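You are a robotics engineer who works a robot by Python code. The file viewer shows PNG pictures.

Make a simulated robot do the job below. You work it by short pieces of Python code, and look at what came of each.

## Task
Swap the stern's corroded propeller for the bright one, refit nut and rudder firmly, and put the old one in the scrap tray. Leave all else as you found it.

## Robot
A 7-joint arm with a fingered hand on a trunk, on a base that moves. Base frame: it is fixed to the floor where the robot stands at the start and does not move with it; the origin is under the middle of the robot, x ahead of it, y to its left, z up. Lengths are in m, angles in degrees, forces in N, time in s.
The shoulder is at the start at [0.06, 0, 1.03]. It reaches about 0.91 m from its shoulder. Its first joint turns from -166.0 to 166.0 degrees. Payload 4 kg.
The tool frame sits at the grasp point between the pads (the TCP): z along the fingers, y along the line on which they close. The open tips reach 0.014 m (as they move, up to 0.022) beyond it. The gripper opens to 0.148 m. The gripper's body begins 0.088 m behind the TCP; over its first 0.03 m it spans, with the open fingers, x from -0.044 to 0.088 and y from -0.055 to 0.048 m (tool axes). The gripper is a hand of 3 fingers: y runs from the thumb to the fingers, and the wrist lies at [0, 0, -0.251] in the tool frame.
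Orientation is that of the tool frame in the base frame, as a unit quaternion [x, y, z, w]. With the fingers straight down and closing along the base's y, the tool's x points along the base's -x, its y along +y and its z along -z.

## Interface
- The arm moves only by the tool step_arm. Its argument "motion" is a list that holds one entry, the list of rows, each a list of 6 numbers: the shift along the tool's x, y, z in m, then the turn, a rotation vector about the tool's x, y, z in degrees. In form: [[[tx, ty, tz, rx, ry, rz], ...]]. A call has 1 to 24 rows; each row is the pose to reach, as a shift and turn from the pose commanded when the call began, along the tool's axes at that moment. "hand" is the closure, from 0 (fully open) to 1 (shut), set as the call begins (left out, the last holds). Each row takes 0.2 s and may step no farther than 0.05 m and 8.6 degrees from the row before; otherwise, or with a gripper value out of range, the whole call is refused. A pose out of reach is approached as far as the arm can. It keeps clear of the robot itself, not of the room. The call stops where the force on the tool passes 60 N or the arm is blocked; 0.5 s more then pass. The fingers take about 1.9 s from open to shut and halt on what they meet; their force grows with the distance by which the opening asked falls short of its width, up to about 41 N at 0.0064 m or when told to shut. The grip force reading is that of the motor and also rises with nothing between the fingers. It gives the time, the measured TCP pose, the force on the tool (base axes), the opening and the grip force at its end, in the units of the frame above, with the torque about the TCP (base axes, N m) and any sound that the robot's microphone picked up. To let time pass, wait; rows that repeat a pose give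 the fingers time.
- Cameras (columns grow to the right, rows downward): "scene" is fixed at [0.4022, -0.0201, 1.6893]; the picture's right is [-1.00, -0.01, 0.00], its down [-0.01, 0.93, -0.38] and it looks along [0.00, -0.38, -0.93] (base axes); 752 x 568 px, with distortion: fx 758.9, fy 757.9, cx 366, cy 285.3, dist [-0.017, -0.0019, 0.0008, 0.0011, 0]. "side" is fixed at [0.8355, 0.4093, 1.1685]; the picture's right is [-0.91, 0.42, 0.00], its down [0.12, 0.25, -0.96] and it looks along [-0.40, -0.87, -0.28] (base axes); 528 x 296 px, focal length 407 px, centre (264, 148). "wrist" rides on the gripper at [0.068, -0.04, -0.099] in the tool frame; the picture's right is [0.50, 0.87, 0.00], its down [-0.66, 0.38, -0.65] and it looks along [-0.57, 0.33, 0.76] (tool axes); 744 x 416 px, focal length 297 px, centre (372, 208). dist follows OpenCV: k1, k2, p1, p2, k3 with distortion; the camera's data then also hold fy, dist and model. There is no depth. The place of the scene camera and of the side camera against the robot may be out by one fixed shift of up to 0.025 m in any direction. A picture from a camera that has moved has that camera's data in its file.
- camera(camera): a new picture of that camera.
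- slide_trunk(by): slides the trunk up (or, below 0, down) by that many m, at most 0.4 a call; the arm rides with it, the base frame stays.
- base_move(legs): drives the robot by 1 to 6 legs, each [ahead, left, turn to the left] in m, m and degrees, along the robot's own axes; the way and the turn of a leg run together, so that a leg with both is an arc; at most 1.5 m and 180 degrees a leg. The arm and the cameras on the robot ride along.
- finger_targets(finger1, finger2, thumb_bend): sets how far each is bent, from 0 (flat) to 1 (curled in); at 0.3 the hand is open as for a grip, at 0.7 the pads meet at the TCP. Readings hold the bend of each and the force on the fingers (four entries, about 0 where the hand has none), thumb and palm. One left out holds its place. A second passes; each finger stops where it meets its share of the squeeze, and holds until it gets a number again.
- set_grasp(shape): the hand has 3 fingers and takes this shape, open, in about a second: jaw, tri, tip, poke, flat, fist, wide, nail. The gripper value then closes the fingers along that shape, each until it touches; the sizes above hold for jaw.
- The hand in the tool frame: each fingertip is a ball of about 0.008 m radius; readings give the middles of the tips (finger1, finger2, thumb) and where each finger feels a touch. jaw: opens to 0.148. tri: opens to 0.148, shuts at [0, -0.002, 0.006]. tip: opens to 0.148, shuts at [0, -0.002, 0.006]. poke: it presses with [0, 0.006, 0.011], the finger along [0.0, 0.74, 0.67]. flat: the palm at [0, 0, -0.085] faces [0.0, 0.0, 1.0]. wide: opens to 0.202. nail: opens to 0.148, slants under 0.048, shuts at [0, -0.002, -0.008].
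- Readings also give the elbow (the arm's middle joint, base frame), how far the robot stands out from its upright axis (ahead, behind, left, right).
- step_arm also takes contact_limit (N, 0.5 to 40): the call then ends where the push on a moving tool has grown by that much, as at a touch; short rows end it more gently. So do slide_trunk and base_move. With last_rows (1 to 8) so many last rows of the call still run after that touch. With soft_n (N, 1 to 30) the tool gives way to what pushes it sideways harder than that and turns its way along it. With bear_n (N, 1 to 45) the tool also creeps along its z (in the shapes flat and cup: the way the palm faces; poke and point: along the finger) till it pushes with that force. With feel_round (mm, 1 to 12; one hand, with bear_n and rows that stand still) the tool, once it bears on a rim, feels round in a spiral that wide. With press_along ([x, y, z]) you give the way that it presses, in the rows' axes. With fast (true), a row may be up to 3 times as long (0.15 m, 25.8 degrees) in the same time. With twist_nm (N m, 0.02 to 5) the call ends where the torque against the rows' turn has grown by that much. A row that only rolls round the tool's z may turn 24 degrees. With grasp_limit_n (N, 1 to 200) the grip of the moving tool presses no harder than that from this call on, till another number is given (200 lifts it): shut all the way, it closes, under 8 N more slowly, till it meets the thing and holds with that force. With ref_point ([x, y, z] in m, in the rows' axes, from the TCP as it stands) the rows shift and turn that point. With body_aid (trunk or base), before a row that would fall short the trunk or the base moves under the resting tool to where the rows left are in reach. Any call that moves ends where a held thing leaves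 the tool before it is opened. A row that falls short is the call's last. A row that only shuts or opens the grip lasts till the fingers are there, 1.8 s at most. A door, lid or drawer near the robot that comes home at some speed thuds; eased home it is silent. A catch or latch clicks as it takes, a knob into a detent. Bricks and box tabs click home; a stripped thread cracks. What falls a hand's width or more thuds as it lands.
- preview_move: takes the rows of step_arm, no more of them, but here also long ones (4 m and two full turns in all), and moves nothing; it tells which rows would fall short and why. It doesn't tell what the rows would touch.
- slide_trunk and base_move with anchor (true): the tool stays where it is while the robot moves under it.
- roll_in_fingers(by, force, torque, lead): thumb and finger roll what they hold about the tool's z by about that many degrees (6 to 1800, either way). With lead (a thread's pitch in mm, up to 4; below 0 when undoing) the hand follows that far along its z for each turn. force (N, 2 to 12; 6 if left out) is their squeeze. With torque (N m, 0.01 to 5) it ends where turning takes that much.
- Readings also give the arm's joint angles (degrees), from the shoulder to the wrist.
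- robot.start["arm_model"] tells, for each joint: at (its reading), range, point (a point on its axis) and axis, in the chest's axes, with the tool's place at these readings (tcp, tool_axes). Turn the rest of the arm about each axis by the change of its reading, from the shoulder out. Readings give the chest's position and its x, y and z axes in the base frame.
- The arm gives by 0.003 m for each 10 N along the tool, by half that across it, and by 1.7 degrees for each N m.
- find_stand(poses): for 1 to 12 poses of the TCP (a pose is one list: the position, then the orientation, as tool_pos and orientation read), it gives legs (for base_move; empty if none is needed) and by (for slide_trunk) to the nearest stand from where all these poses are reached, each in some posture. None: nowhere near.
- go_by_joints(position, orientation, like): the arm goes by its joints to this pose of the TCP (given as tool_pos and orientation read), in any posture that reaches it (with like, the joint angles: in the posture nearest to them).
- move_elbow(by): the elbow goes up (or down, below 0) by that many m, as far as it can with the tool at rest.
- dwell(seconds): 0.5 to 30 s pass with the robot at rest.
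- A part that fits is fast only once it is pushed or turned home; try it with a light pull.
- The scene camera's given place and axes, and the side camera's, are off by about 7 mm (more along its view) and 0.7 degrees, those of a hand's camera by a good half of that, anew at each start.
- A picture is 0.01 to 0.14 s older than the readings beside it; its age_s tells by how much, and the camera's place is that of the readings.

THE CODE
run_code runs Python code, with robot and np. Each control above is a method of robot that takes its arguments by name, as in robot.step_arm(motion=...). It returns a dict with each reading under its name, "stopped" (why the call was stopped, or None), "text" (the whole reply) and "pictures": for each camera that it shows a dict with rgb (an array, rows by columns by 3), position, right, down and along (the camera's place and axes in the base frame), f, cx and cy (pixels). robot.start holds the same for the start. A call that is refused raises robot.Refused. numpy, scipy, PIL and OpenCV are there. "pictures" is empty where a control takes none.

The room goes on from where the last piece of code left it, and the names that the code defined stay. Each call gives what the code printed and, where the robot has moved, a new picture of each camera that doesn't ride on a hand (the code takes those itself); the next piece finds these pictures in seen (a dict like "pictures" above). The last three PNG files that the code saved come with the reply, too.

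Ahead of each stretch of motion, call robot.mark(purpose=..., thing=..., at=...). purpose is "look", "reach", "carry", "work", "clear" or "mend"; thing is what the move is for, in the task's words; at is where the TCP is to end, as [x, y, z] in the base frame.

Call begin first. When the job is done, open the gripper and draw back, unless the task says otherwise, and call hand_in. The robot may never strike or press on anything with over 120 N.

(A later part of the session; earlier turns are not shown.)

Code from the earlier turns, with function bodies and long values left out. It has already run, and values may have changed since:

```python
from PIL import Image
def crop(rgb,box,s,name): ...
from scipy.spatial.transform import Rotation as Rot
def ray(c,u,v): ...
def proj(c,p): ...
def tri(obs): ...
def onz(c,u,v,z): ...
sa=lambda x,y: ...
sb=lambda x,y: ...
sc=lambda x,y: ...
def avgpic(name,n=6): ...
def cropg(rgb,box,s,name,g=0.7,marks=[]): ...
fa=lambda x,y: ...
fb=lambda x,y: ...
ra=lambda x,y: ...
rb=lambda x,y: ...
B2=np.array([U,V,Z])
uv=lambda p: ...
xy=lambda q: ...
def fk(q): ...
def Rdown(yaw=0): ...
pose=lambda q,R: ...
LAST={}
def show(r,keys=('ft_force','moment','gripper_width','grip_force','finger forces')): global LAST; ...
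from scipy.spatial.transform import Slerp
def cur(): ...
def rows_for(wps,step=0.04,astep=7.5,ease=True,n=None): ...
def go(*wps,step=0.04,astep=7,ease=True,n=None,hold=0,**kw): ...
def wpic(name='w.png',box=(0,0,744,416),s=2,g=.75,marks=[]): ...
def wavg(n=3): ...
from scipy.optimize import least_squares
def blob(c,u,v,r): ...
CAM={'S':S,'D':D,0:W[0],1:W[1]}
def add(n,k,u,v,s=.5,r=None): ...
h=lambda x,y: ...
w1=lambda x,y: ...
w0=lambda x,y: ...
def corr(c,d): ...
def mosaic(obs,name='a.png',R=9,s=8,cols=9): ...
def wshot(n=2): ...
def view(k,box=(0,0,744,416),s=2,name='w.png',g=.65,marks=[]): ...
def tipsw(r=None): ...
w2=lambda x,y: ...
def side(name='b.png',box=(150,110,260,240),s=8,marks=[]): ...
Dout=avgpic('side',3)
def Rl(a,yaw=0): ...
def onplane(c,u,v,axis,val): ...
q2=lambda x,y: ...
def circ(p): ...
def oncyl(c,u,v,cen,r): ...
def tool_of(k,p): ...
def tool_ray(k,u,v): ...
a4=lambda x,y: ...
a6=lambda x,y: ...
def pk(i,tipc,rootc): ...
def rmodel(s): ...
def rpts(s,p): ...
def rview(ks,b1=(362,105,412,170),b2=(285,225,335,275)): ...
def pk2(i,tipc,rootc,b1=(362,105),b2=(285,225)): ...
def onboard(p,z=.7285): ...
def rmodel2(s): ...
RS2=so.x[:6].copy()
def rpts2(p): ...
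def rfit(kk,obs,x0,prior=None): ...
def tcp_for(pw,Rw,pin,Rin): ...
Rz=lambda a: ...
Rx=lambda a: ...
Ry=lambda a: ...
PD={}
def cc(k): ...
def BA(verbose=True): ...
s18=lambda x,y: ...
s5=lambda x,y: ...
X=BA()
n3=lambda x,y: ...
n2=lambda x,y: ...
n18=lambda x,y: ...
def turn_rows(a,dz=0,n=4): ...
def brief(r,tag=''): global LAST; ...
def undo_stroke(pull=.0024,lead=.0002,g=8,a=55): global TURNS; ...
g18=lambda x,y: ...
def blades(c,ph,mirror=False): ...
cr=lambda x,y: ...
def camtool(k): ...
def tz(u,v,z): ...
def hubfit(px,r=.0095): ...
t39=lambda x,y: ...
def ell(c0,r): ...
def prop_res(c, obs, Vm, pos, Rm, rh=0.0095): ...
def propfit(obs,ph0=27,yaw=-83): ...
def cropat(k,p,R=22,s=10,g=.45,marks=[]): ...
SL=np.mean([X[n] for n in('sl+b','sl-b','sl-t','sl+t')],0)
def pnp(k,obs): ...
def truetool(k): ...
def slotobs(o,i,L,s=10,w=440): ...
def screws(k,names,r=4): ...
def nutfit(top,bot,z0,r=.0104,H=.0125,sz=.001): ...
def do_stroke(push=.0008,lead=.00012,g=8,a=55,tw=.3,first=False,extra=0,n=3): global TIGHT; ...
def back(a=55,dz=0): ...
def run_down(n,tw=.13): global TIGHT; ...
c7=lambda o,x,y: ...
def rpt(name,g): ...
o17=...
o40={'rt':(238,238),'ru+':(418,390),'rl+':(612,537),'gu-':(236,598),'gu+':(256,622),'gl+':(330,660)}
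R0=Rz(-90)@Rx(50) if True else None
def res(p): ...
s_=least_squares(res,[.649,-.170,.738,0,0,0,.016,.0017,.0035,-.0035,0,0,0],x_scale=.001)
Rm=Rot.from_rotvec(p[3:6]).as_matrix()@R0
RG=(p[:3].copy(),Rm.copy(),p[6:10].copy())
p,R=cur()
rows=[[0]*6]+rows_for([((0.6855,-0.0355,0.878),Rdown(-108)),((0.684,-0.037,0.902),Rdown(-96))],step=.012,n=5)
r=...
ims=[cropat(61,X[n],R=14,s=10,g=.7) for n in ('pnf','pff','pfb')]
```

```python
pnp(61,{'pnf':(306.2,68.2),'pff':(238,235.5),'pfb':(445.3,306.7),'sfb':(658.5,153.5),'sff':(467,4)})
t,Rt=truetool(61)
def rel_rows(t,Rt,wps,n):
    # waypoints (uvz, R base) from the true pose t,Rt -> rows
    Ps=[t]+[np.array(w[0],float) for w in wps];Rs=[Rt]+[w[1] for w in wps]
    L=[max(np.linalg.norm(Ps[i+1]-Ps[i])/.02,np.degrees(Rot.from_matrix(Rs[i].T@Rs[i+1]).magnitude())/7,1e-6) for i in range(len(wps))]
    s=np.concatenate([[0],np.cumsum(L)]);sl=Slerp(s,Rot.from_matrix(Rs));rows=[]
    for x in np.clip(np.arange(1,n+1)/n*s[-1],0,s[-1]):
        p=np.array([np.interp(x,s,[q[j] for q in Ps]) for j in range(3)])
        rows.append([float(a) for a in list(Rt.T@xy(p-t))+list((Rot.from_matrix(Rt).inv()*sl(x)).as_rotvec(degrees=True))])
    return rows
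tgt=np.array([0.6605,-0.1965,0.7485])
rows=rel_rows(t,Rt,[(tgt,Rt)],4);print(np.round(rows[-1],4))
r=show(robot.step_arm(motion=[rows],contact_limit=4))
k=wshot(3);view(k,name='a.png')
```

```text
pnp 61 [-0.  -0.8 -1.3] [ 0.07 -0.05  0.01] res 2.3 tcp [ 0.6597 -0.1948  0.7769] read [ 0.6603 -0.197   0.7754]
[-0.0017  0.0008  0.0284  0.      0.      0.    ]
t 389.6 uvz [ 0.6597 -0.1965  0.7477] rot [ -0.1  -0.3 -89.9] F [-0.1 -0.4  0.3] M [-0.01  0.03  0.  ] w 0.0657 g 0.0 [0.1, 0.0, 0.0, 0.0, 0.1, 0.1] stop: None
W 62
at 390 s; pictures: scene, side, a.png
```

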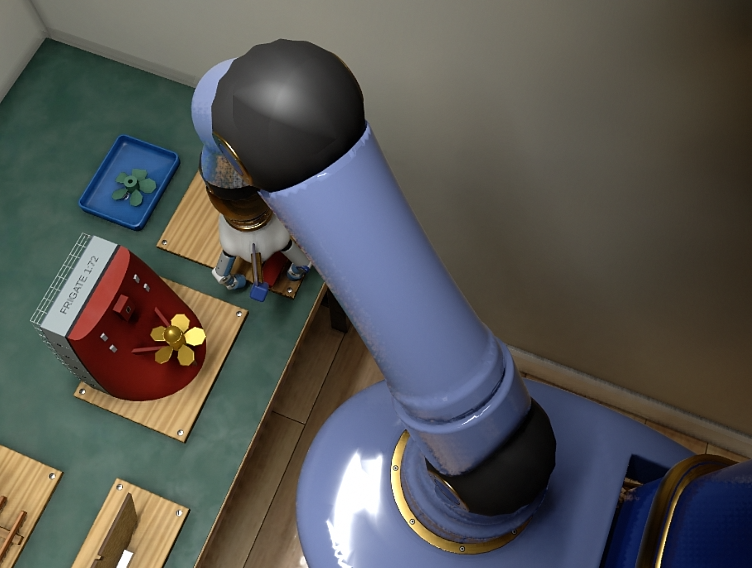

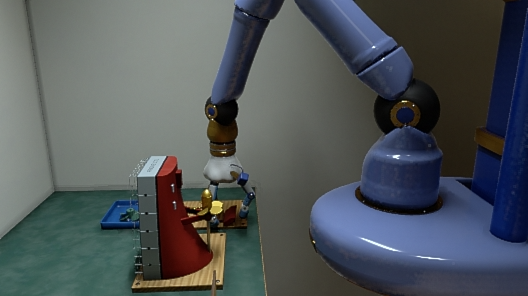

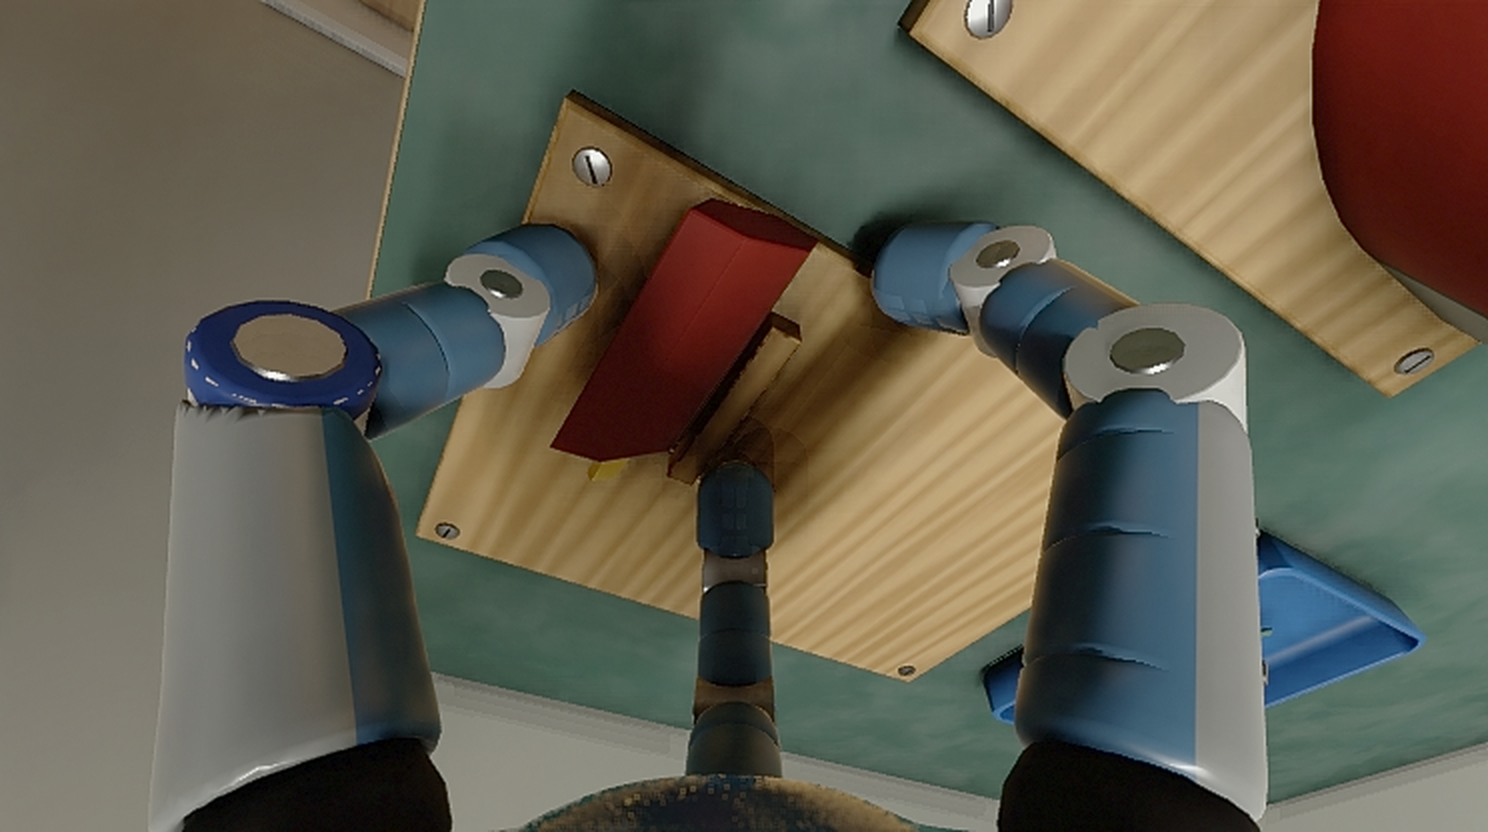

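```python
robot.mark(purpose='reach',thing='rudder',at=list(xy((0.6655,-0.1965,0.752))))
rows=[[0,.005*f,-.0035*f,0,0,0] for f in (.2,.4,.6,.8,1,1,1,1)]
r=show(robot.step_arm(motion=[rows],hand=1,grasp_limit_n=6))
print(r['fingertips'],r['touch'])
k=wshot(3);view(k,name='a.png')
```

```text
t 391.7 uvz [ 0.6651 -0.1982  0.751 ] rot [ -0.1  -0.1 -89.9] F [0.2 0.2 1.8] M [0.02 0.01 0.02] w 0.022 g 0.0 [1.8, 0.0, 0.0, 0.1, 0.1, 0.0] stop: None
[[0.0105, 0.0066, 0.0066], [-0.0154, 0.0079, 0.0064], [0.0008, -0.0259, 0.0065]] [[0.009, 0.0073, 0.0162], None, None]
W 63
at 392 s; pictures: scene, side, a.png
```

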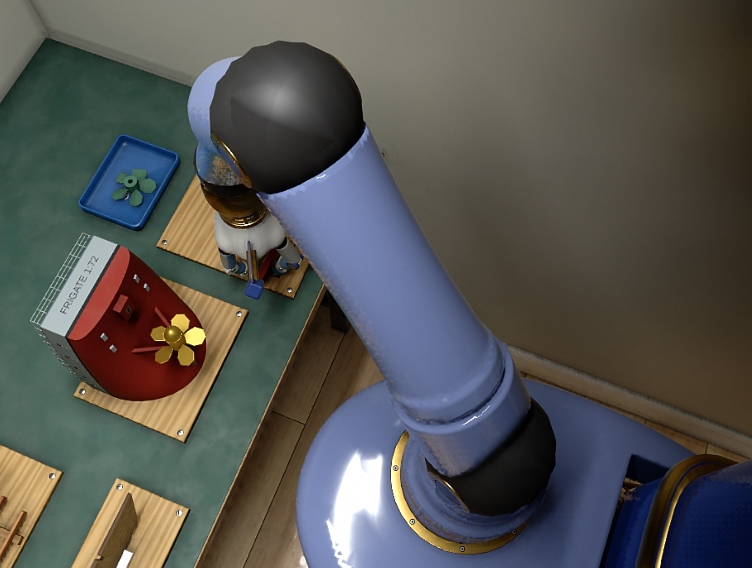

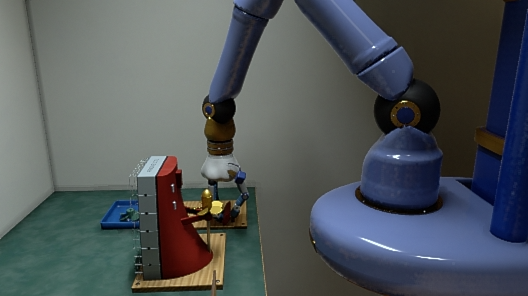

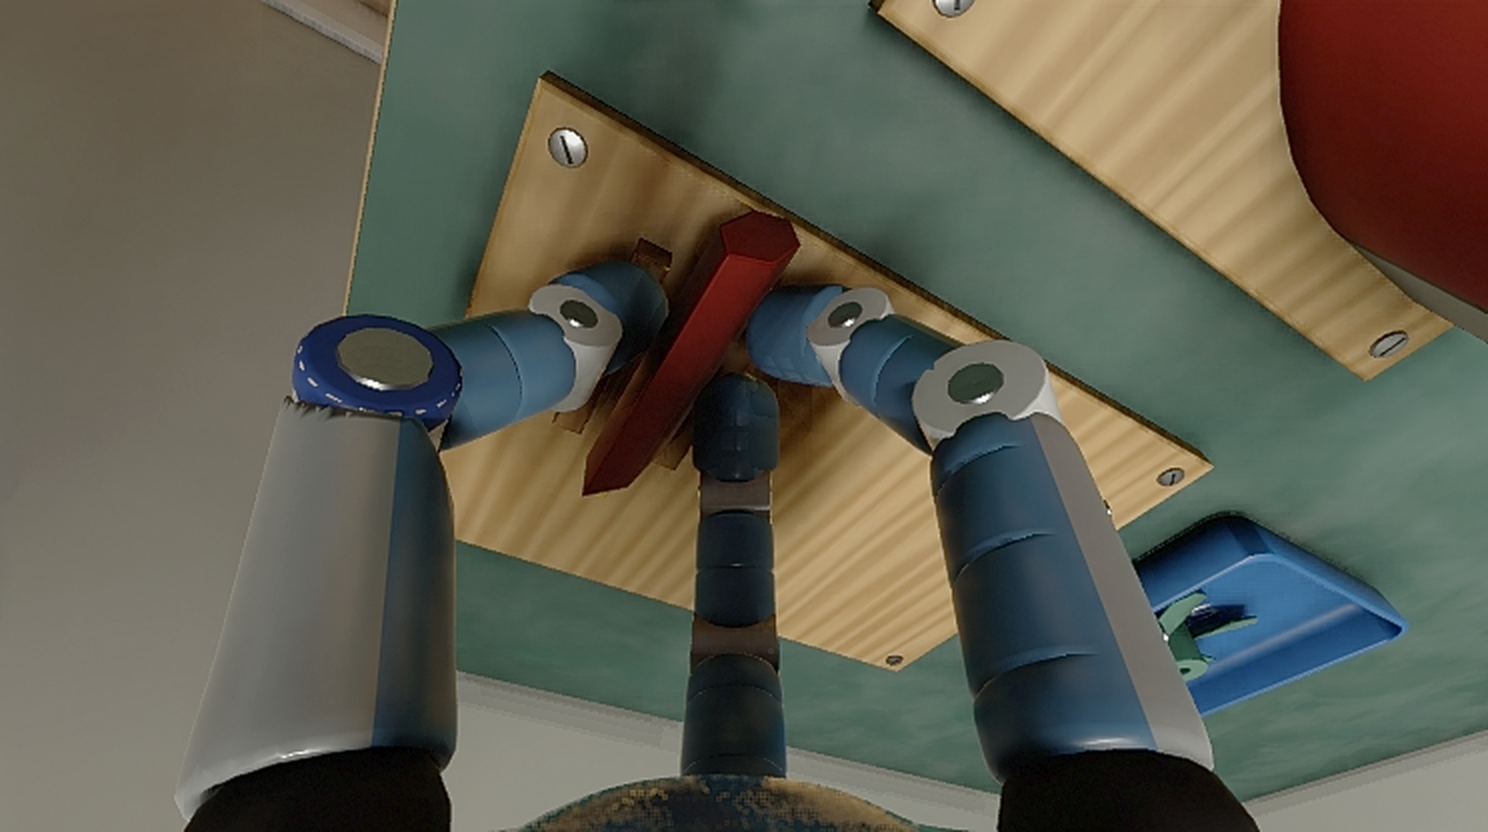

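```python
rows=[[0,0,-.0015,0,0,0]]*6
r=show(robot.step_arm(motion=[rows],hand=1,grasp_limit_n=6))
print(r['fingertips'],r['touch'])
k=wshot(3);view(k,name='a.png')
```

```text
t 393.4 uvz [ 0.6663 -0.1987  0.7528] rot [ -0.1  -0.3 -90. ] F [ 0.1 -1.   0. ] M [ 0.02 -0.02 -0.02] w 0.0165 g 6.0 [0.0, 0.0, 0.0, 0.0, 3.9, 0.0] stop: None
[[0.0065, 0.0038, 0.0051], [-0.0052, 0.003, 0.005], [0.0011, -0.0206, 0.0056]] [None, None, [-0.0004, -0.0161, 0.0037]]
W 64
at 393 s; pictures: scene, side, a.png
```

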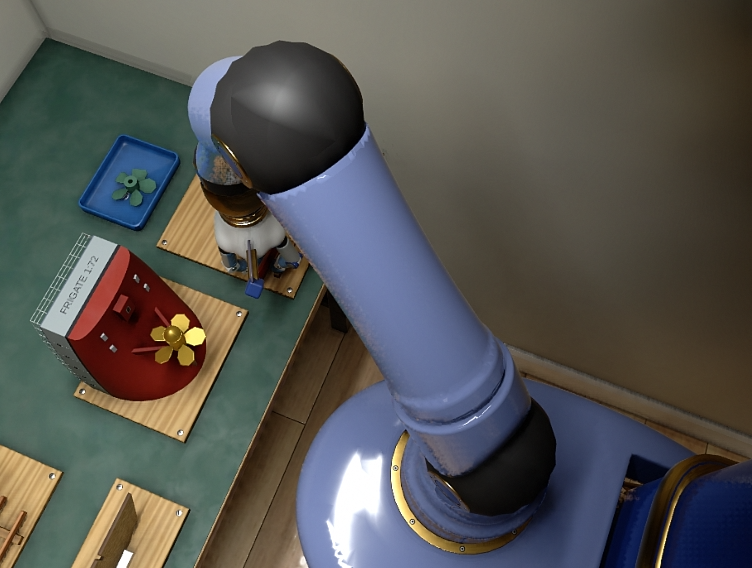

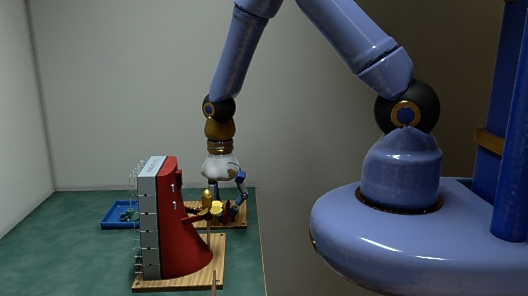

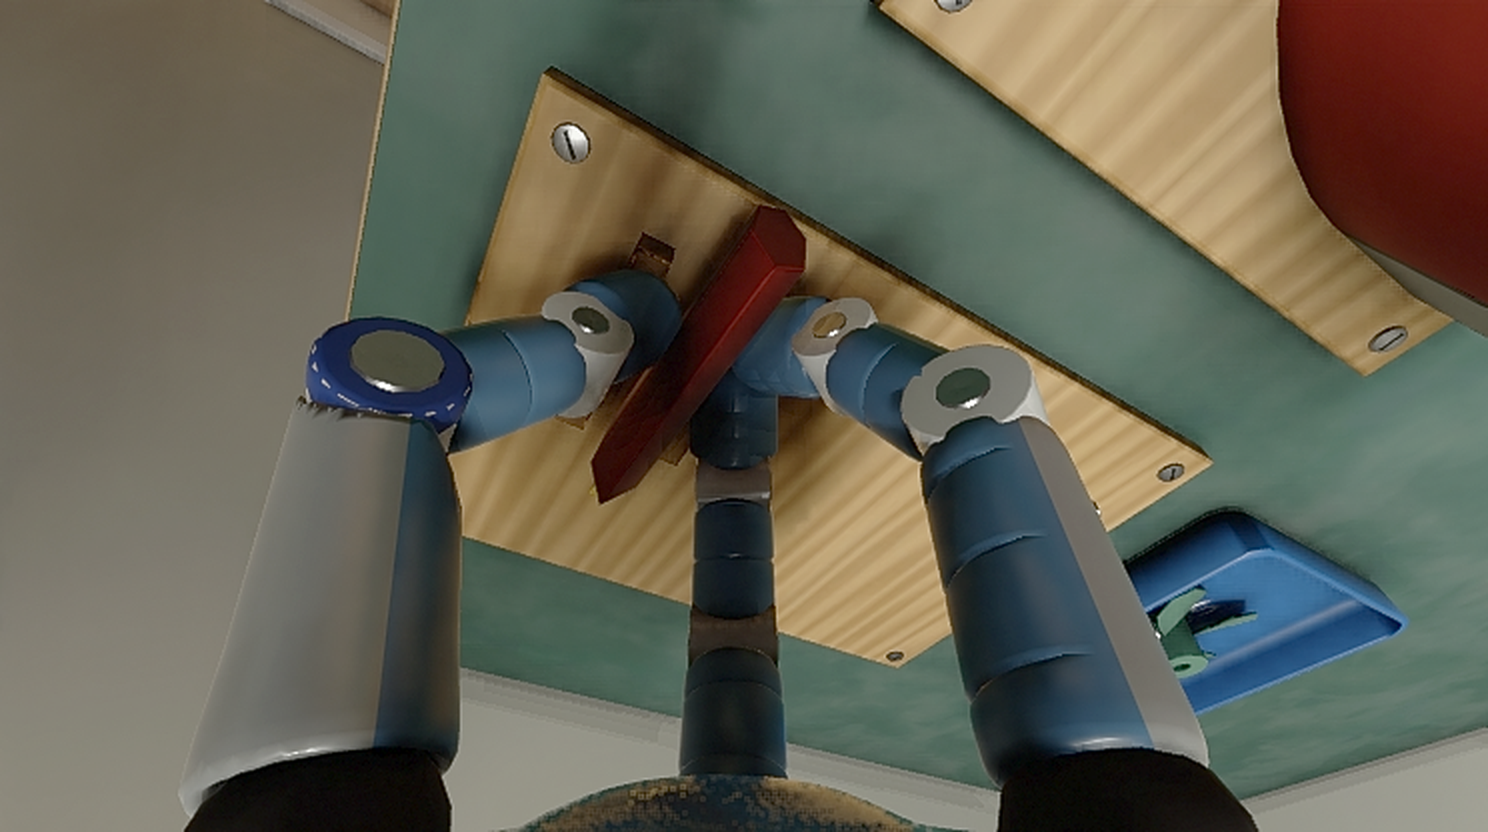

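```python
print(LAST['text'])
rview([63,64,5],b1=(362,90,412,155),b2=(280,215,330,265))
```

```text
time_s: 393.4
tool_pos: [0.5494, -0.4262, 0.7528]
orientation: [0.825, 0.565, -0.001, 0.002]
ft_force: [-0.3, -1.0, 0.0]
mean force: [0.11, 0.06, -0.28]
moment: [0.01, -0.02, -0.02]
gripper_width: 0.0165
grip_force: 6.0
shape: tip
bend: [0.7, 0.71, 0.62]
finger forces: [0.0, 0.0, 0.0, 0.0, 3.9, 0.0]
fingertips: [[0.0065, 0.0038, 0.0051], [-0.0052, 0.003, 0.005], [0.0011, -0.0206, 0.0056]]
touch: [-, -, [-0.0004, -0.0161, 0.0037]]
joint angles: [22.4, 35.4, -6.4, 120.4, 8.6, 24.5, -36.0]
elbow: [0.4556, -0.2889, 1.2819]
joints allow a turn about the tool's z of: [260.0, -200.0]
trunk travel left (down, up): [-0.464, 0.126]
robot x, y, heading: [0.2387, -0.1036, -21.7]
stands out: [0.463, 0.325, 0.318, 0.306]
chest position: [0.2409, -0.1054, 1.03]
chest axes: [[0.9282, -0.372, -0.0001], [0.372, 0.9282, 0.0], [0.0001, 0.0, 1.0]]
at 393 s; pictures: a.png
```

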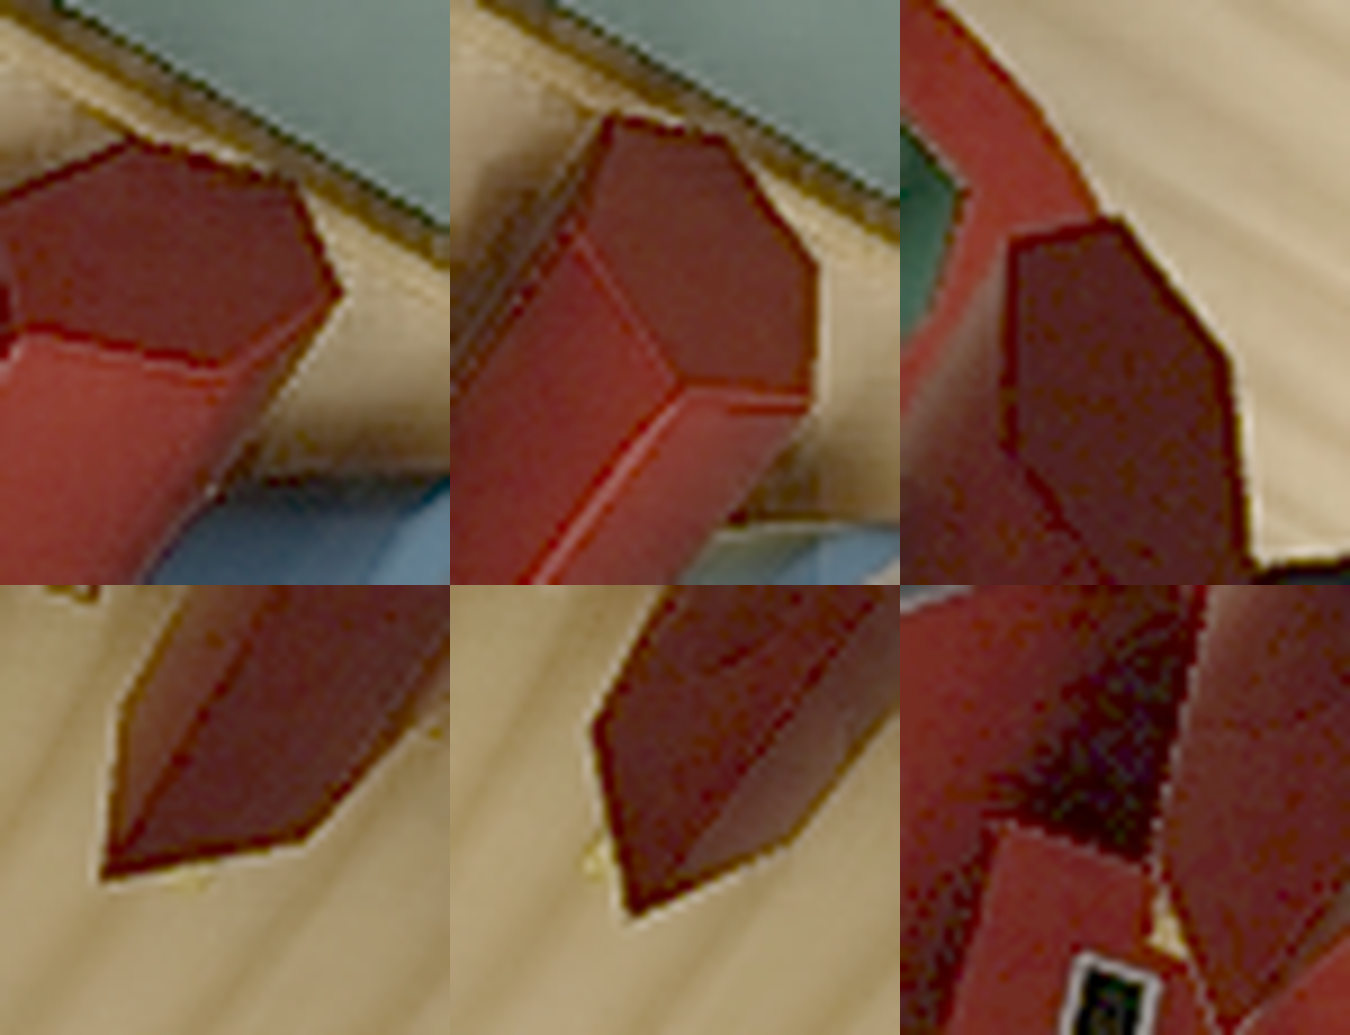

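```python
pnp(64,{'pnf':(285,70.7),'pfb':(447.3,327.5),'pnb':(585,235.7),'sfb':(693.5,169)})
obs=pk2(1,[(722,138),(608,118),(577,232),(682,385),(812,400),(818,265)],[(632,918),(592,735)],b1=(362,90),b2=(280,215))
def rfit2(kk,obs,x0,extra=None):
    c=cc(kk)
    def res(p):
        o=[(proj(c,xy(q))-o)/.4 for q,o in zip(rpts2(p),obs) if o is not None]
        if extra: o.append(extra(p))
        return np.concatenate(o)
    s_=least_squares(res,x0,x_scale=.001);p=s_.x;Rm=Rot.from_rotvec(p[3:]).as_matrix()
    t,Rt=truetool(kk);Rt=B2@Rt
    Rin=Rt.T@Rm;pin=Rt.T@(p[:3]-t)
    rel=Rot.from_matrix((B2@Rdown())@Rin).as_rotvec(degrees=True)
    cov=np.linalg.inv(s_.jac.T@s_.jac)
    print(kk,'tip',p[:3].round(4),'bottom tip',(p[:3]+Rm@[0,0,-RS2[1]]).round(4),'bottom root',(p[:3]+Rm@[RS2[0],0,-RS2[1]-RS2[5]]).round(4),'res',np.abs(s_.fun).max().round(1),'in hand',pin.round(4),rel.round(1),'centre in hand',(pin+Rin@[.03,0,0]).round(4),'tang end in hand',(pin+Rin@[.079,0,0]).round(4),'sd',(np.sqrt(np.diag(cov))*[1e3,1e3,1e3,57,57,57]).round(1))
    return p,pin,Rin
F64=rfit2(64,obs,[.66,-.169,.746,0,0,-1.57])
```

```text
pnp 64 [ 0.3 -1.4 -0.5] [ 0.07  0.05 -0.1 ] res 1.4 tcp [ 0.6657 -0.1979  0.7527] read [ 0.6663 -0.1987  0.7528]
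64 tip [ 0.6589 -0.168   0.7445] bottom tip [ 0.6619 -0.1695  0.7259] bottom root [ 0.6575 -0.2328  0.7284] res 1.5 in hand [ 0.0299 -0.0068  0.0081] [ 9.2 -4.1 -4. ] centre in hand [ 0.     -0.009   0.0062] tang end in hand [-0.0487 -0.0127  0.003 ] sd [0.1 0.1 0.3 0.3 0.3 0.2]
at 393 s; pictures: none, as the robot has not moved
```

```python
robot.mark(purpose='carry',thing='rudder',at=list(xy((0.670,-0.028,0.911))))
rows=[[0,0,-z,0,0,0] for z in (.001,.003,.006,.011,.018,.026)]
r=show(robot.step_arm(motion=[rows],hand=1,grasp_limit_n=22))
print(r['fingertips'],r['touch'])
k=wshot(3);view(k,name='a.png')
```

```text
t 395.0 uvz [ 0.6651 -0.1982  0.779 ] rot [ -0.1  -0.3 -90. ] F [-0.3  0.2  0.2] M [0.01 0.04 0.02] w 0.0164 g 22.0 [0.0, 0.0, 0.0, 0.0, 18.6, 0.1] stop: None
[[0.0049, 0.0042, 0.0047], [-0.0052, 0.003, 0.005], [-0.0004, -0.0194, 0.0042]] [None, None, [-0.0001, -0.0142, 0.0041]]
W 65
at 395 s; pictures: scene, side, a.png
```

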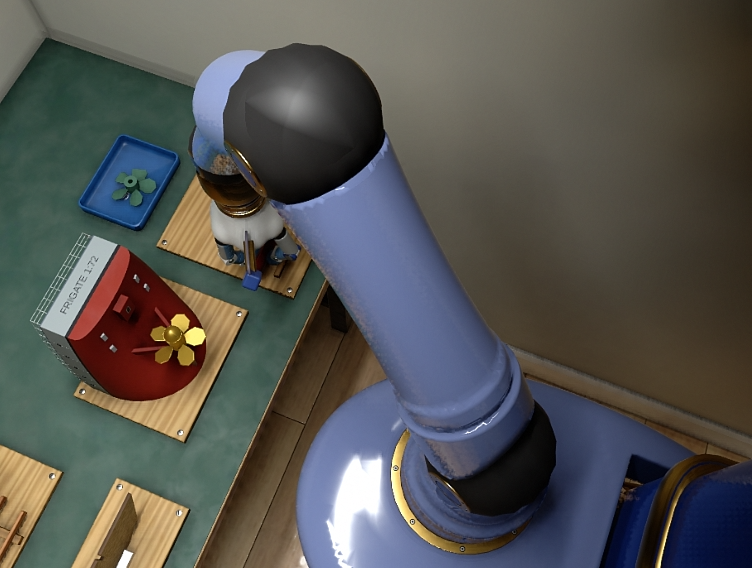

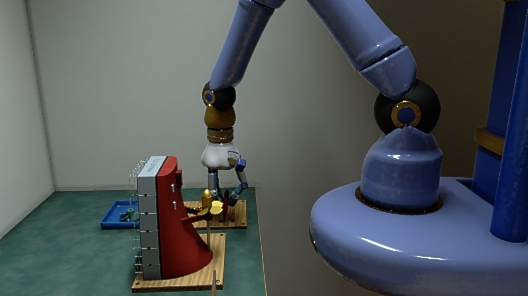

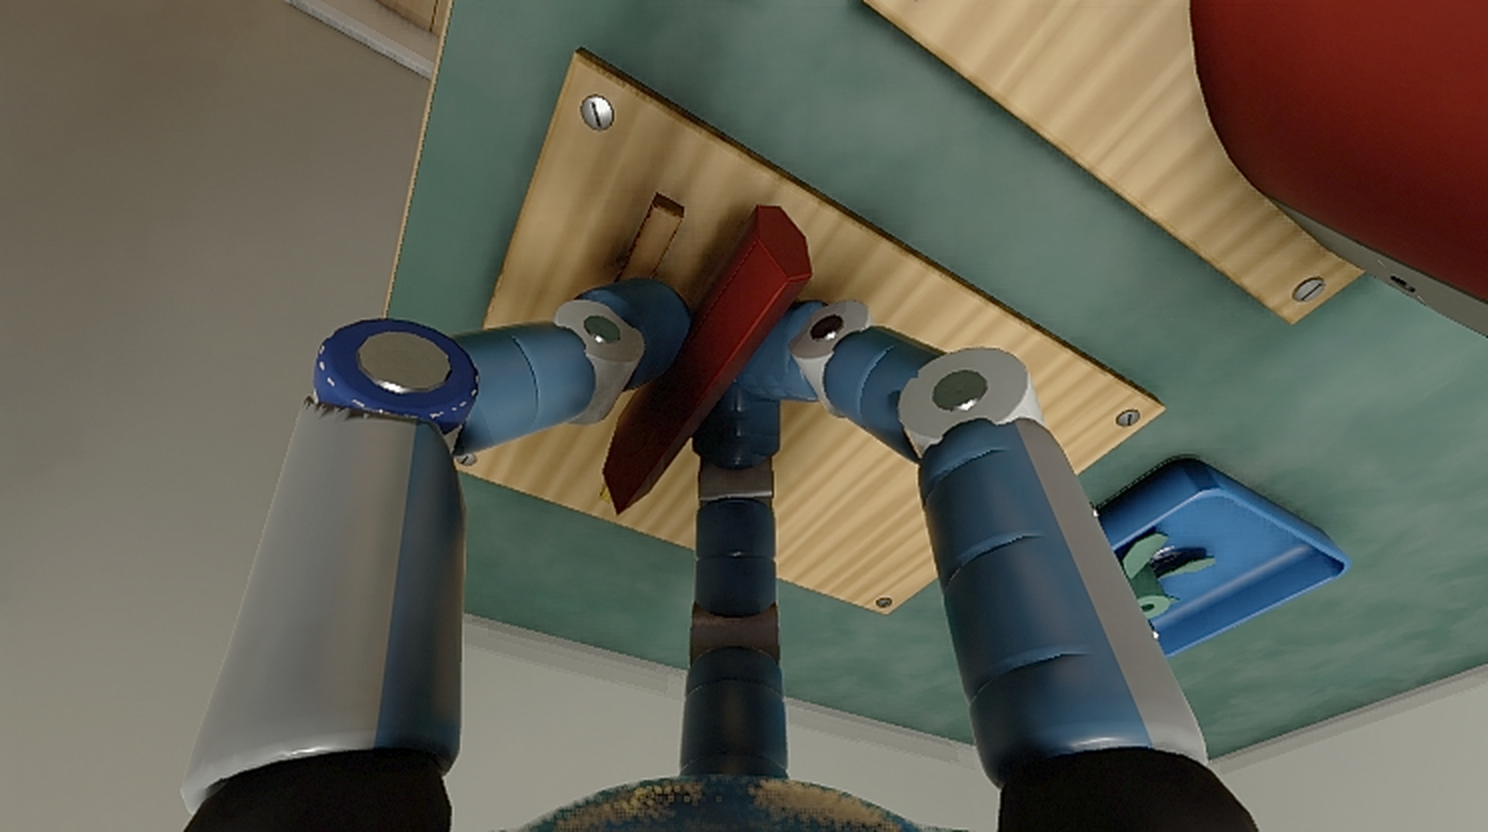

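```python
rview([65],b1=(362,90,412,155),b2=(285,215,335,265))
```

```text
at 395 s; pictures: a.png
```

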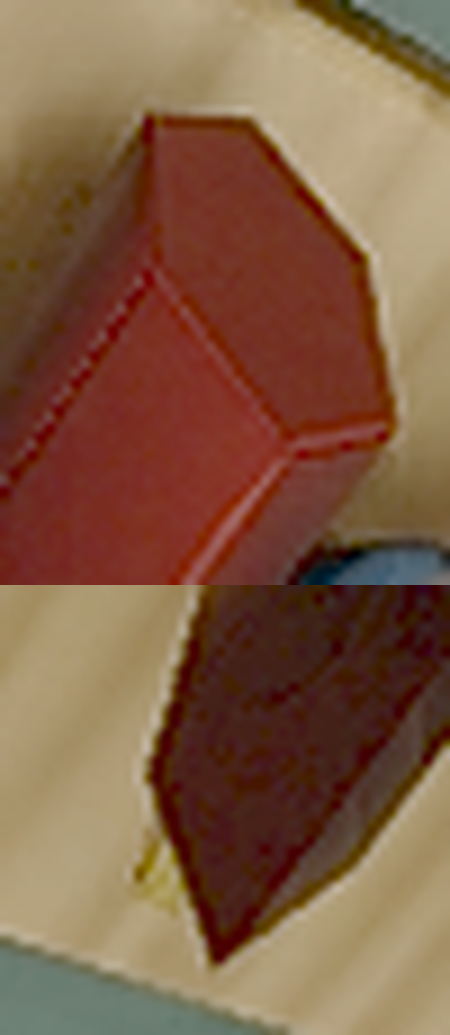

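```python
obs=pk2(0,[(250,119),(147,116),(155,268),(290,445),(394,425),(366,258)],[(216,968),(149,778)],b1=(362,90),b2=(285,215))
F65=rfit2(65,obs,F64[0]+[0,0,.026,0,0,0])
pT,RT=tcp_for((0.642,-0.0348,0.9015),np.eye(3),F65[1],F65[2])
print(pT,(B2@Rot.from_matrix(RT@Rdown().T).as_rotvec(degrees=True)).round(1))
print(proj(cc(65),xy(F65[0][:3]+Rot.from_rotvec(F65[0][3:]).as_matrix()@rpt('gu-',RG[2]))),pk2(0,[],[(135,885)],b1=(362,90),b2=(285,215)))
```

```text
65 tip [ 0.6586 -0.1675  0.7727] bottom tip [ 0.6595 -0.1685  0.7537] bottom root [ 0.6566 -0.232   0.7555] res 1.0 in hand [ 0.0302 -0.0065  0.0065] [ 2.8 -3.  -2.7] centre in hand [ 0.0003 -0.008   0.005 ] tang end in hand [-0.0486 -0.0103  0.0025] sd [0.1 0.1 0.3 0.3 0.3 0.2]
[ 0.6721 -0.0266  0.9061] [-2.8  3.   2.7]
[299.3711 250.0304] [(299.5, 247.83333333333334)]
at 395 s; pictures: none, as the robot has not moved
```

```python
robot.mark(purpose='carry',thing='rudder',at=list(xy(pT)))
sl=Slerp([0,1],Rot.from_matrix([cur()[1],RT]));Rm_=lambda f:sl(f).as_matrix()
r=go(((0.665,-0.185,0.84),Rm_(.25)),((0.665,-0.14,0.900),Rm_(.6)),((0.666,-0.08,0.916),Rm_(.88)),((0.668,-0.035,0.913),RT),(pT,RT),step=.03,astep=7)
print(r['fingertips'],r['touch'])
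k=wshot(4);view(k,name='a.png');c=side()
```

```text
t 399.1 uvz [ 0.6727 -0.0262  0.9044] rot [-2.6  3.4  2.5] F [-1.   0.3 -0.2] M [-0.01  0.01 -0.02] w 0.0164 g 21.5 [0.0, 0.1, 0.0, 0.0, 18.7, 0.0] stop: None
[[0.0049, 0.0042, 0.0047], [-0.0036, 0.0033, 0.0041], [-0.0004, -0.0194, 0.0042]] [None, None, [0.0006, -0.0139, 0.0035]]
W 66
at 399 s; pictures: scene, side, a.png, b.png
```

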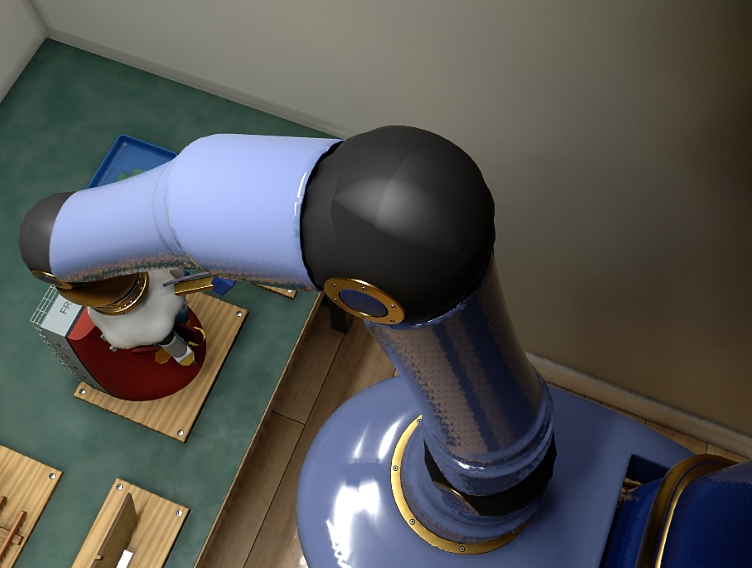

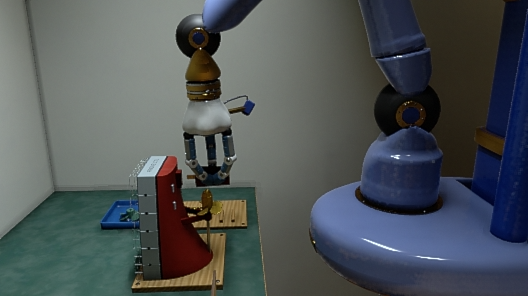

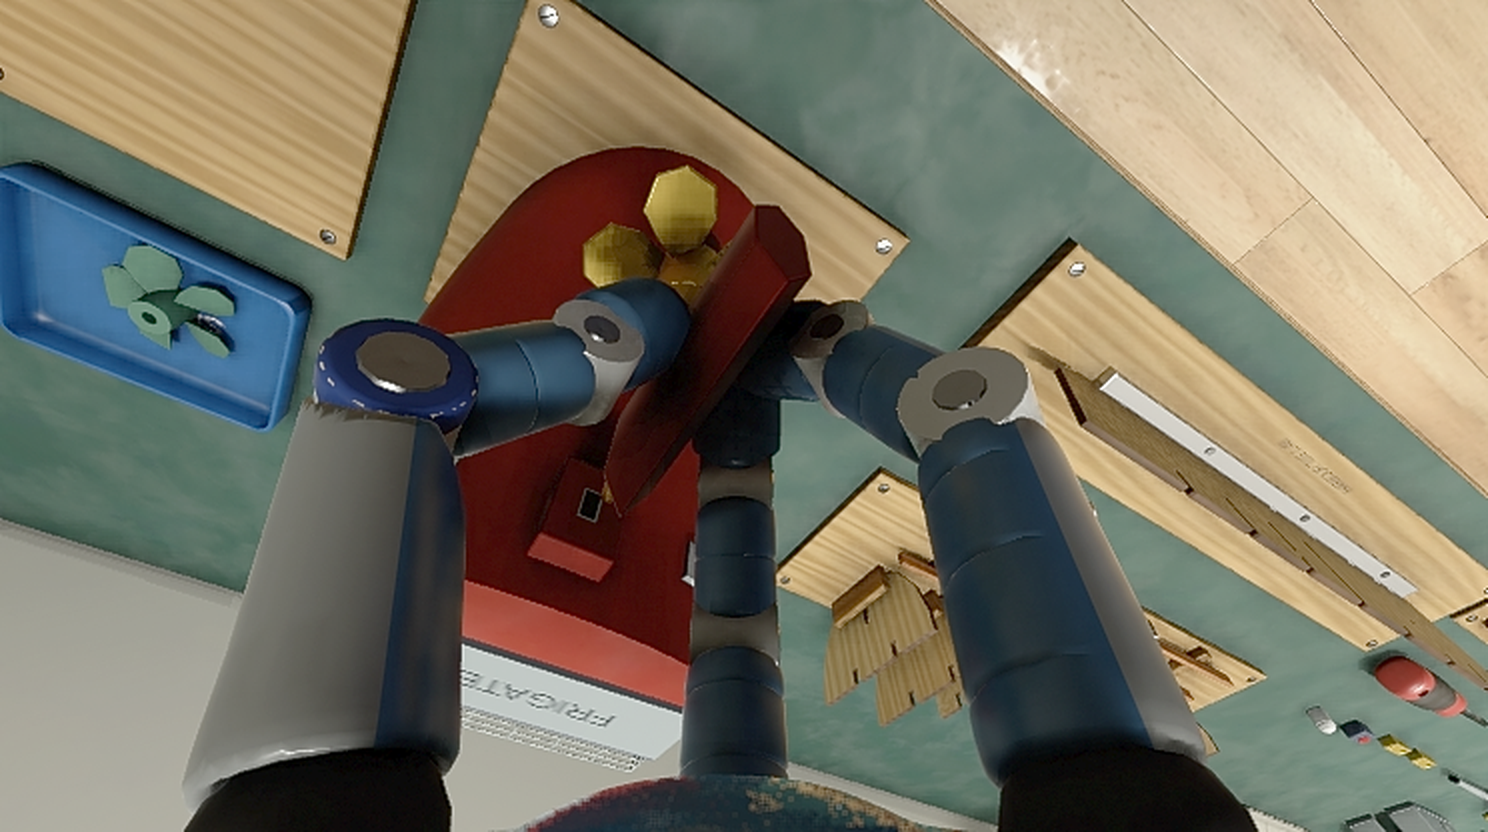

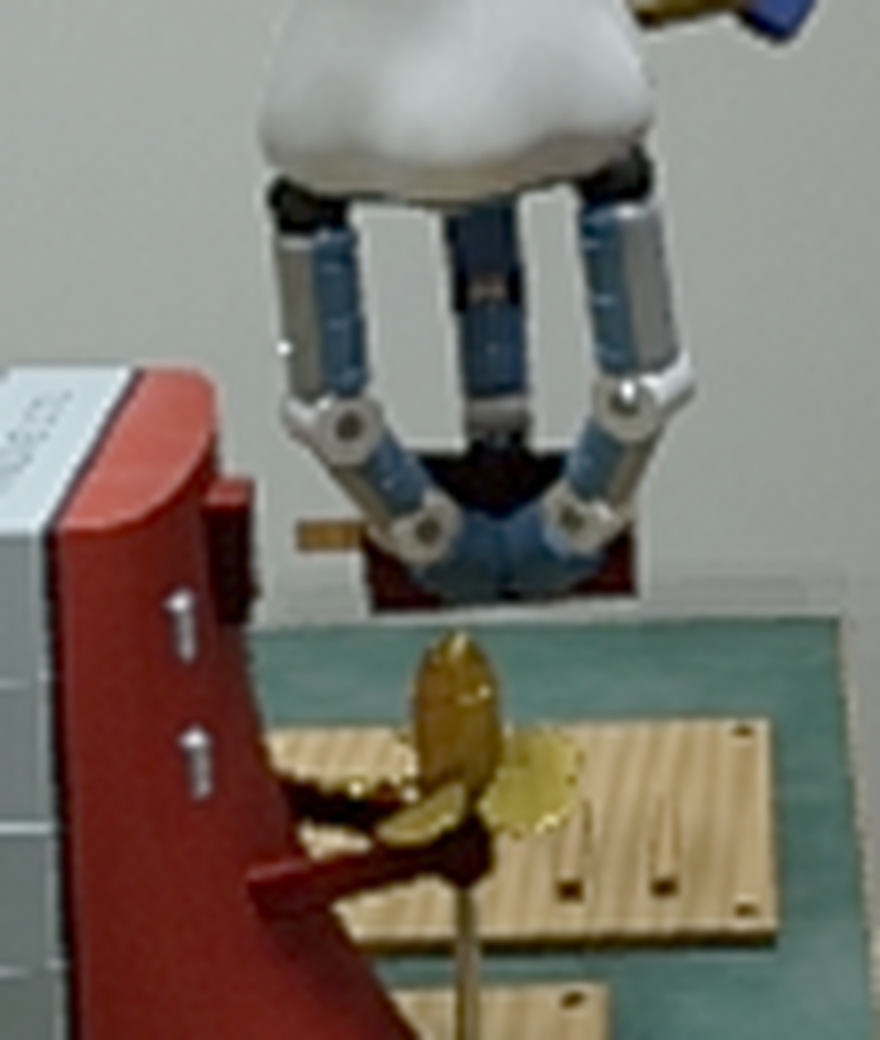

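```python
k=wshot(8)
view(k,(255,215,335,300),11,'a.png',g=.45)
rview([k],b1=(362,90,412,155),b2=(285,215,335,265)); import shutil; shutil.copy('a.png','c.png')
view(k,(255,215,335,300),11,'a.png',g=.45)
c=avgpic('side',8);CAMside=c
g=lambda x:(x['rgb'] if isinstance(x,dict) else x)
box=(168,160,238,200)
Image.fromarray(np.vstack([cropg(g(x),box,12,None,.6) for x in (c,Dout,CAM['D'])])).save('b.png')
ims=[cropat(k,X[n],R=10,s=10,g=.7) for n in ('sff','snf','pnb','kf','kb')]
print([(n,i[1],proj(cc(k),xy(X[n])).round(1)) for n,i in zip(('sff','snf','pnb','kf','kb'),ims)])
```

```text
W 67
[('sff', (262, -3), array([272.8,   7.9])), ('snf', (430, 113), array([440.6, 123.4])), ('pnb', (153, 108), array([163. , 118.4])), ('kf', (526, 124), array([536.9, 134.7])), ('kb', (467, 182), array([477.6, 192.7]))]
at 399 s; pictures: c.png, a.png, b.png
```

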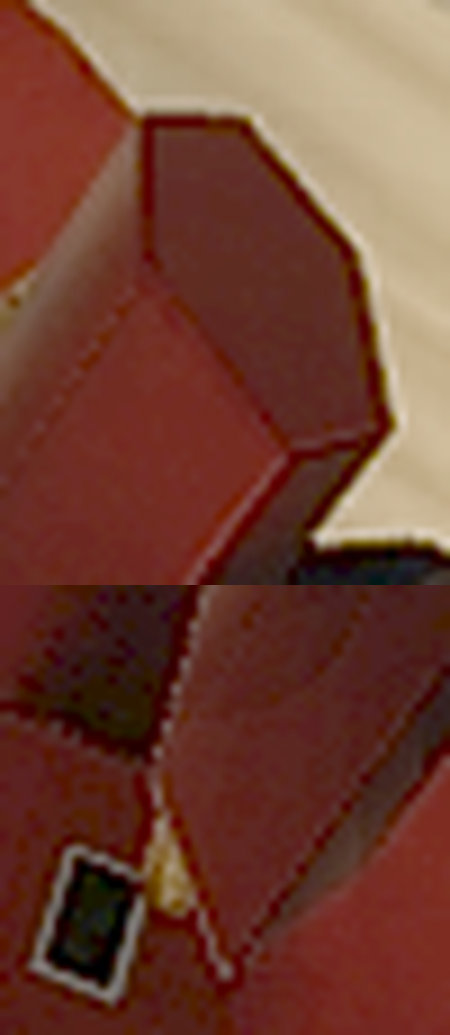

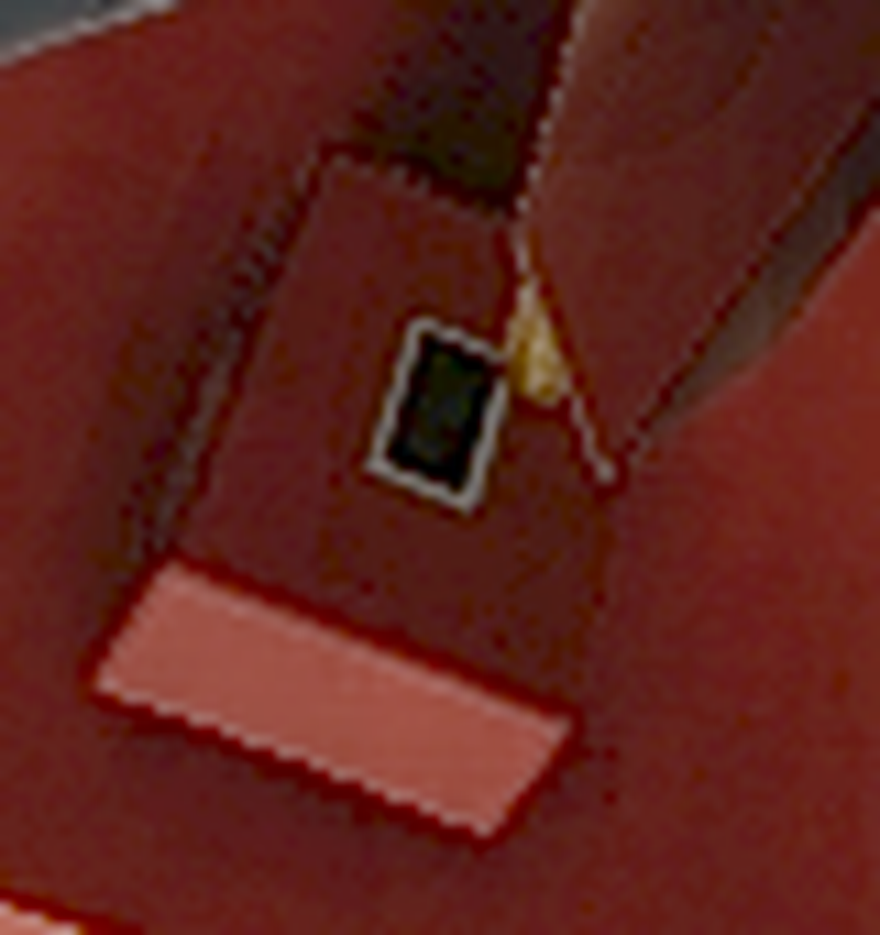

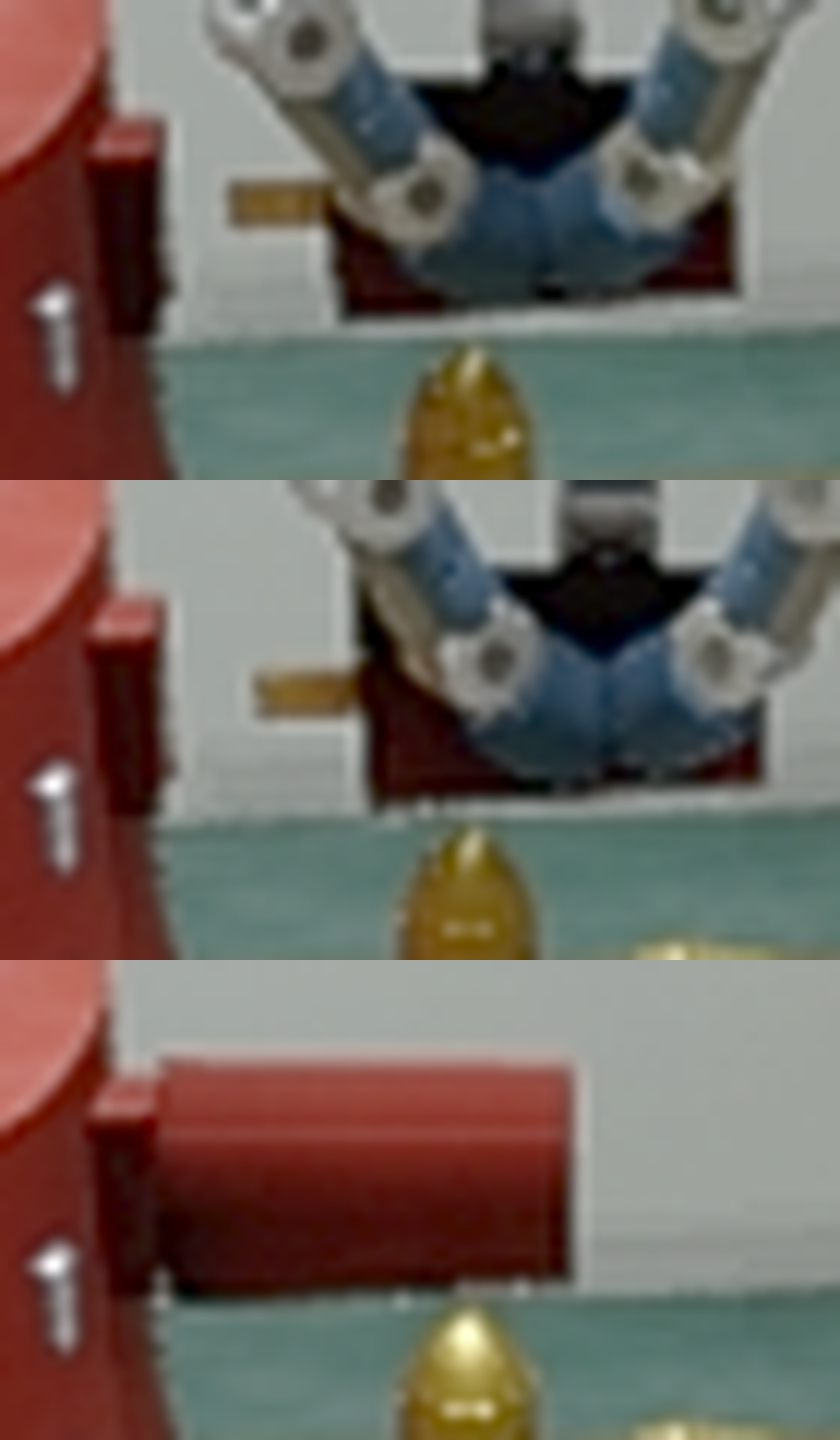

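```python
e=lambda x,y:(255+x/11-.5,215+y/11-.5)
pnp(67,{'sl-b':e(420,321),'sl+b':e(508,358),'sl+t':e(470,508),'sl-t':e(371,466),'k-o':e(168,562),'k+o':e(578,718),'k+i':e(487,840),'k-i':e(88,686),'k-b':e(335,150),
 'sff':(273.5,7.5),'snf':(441.3,122.7),'pnb':(163.5,118),'kf':(537.8,134.3)})
obs=pk2(0,[(247,119),(143,117),(151,272),(290,448),(392,425),(357,256)],[(226,982),(155,785)],b1=(362,90),b2=(285,215))
F67=rfit2(67,obs,[.642,-.0348,.9,0,0,0])
p=F67[0];Rm=Rot.from_rotvec(p[3:]).as_matrix();print('rot',np.degrees(p[3:]).round(1),'tang end',p[:3]+Rm@[.079,0,0],'SL',SL)
view(67,(275,225,325,275),18,'a.png',g=.45,marks=[p[:3]+Rm@rpt(n,[.0155,.0017,.0035,-.0035]) for n in ('gu-','gu+','gl-','rt','ru-')]+[X[n] for n in ('sl-b','sl+b','sl+t','sl-t')])
for kk in (5,): view(kk,(275,235,335,285),16,'b.png',g=.45)
sd=cropg(CAMside['rgb'],box,14,'c.png',.6,marks=[proj(cc('D'),xy(p[:3]+Rm@rpt(n,[.0155,.0017,.0035,-.0035]))) for n in ('gu+','gl+','rt','rb','tb','tt')]+[proj(cc('D'),xy(X[n])) for n in ('k+o','k-o','sl+t','sl+b')])
```

```text
pnp 67 [-0.5  0.3 -0.1] [-0.03 -0.03  0.01] res 2.2 tcp [ 0.672  -0.0262  0.906 ] read [ 0.6727 -0.0262  0.9044]
67 tip [ 0.6419 -0.0346  0.9017] bottom tip [ 0.6418 -0.0346  0.8828] bottom root [ 0.7053 -0.034   0.8809] res 1.2 in hand [ 0.0302 -0.0067  0.0062] [ 2.3 -3.  -2.2] centre in hand [ 0.0003 -0.0079  0.0047] tang end in hand [-0.0486 -0.0098  0.0021] sd [0.1 0.1 0.3 0.3 0.2 0.1]
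rot [-0.2  0.2  0.6] tang end [ 0.7209 -0.0338  0.9015] SL [ 0.7318 -0.0349  0.8969]
at 399 s; pictures: a.png, b.png, c.png
```

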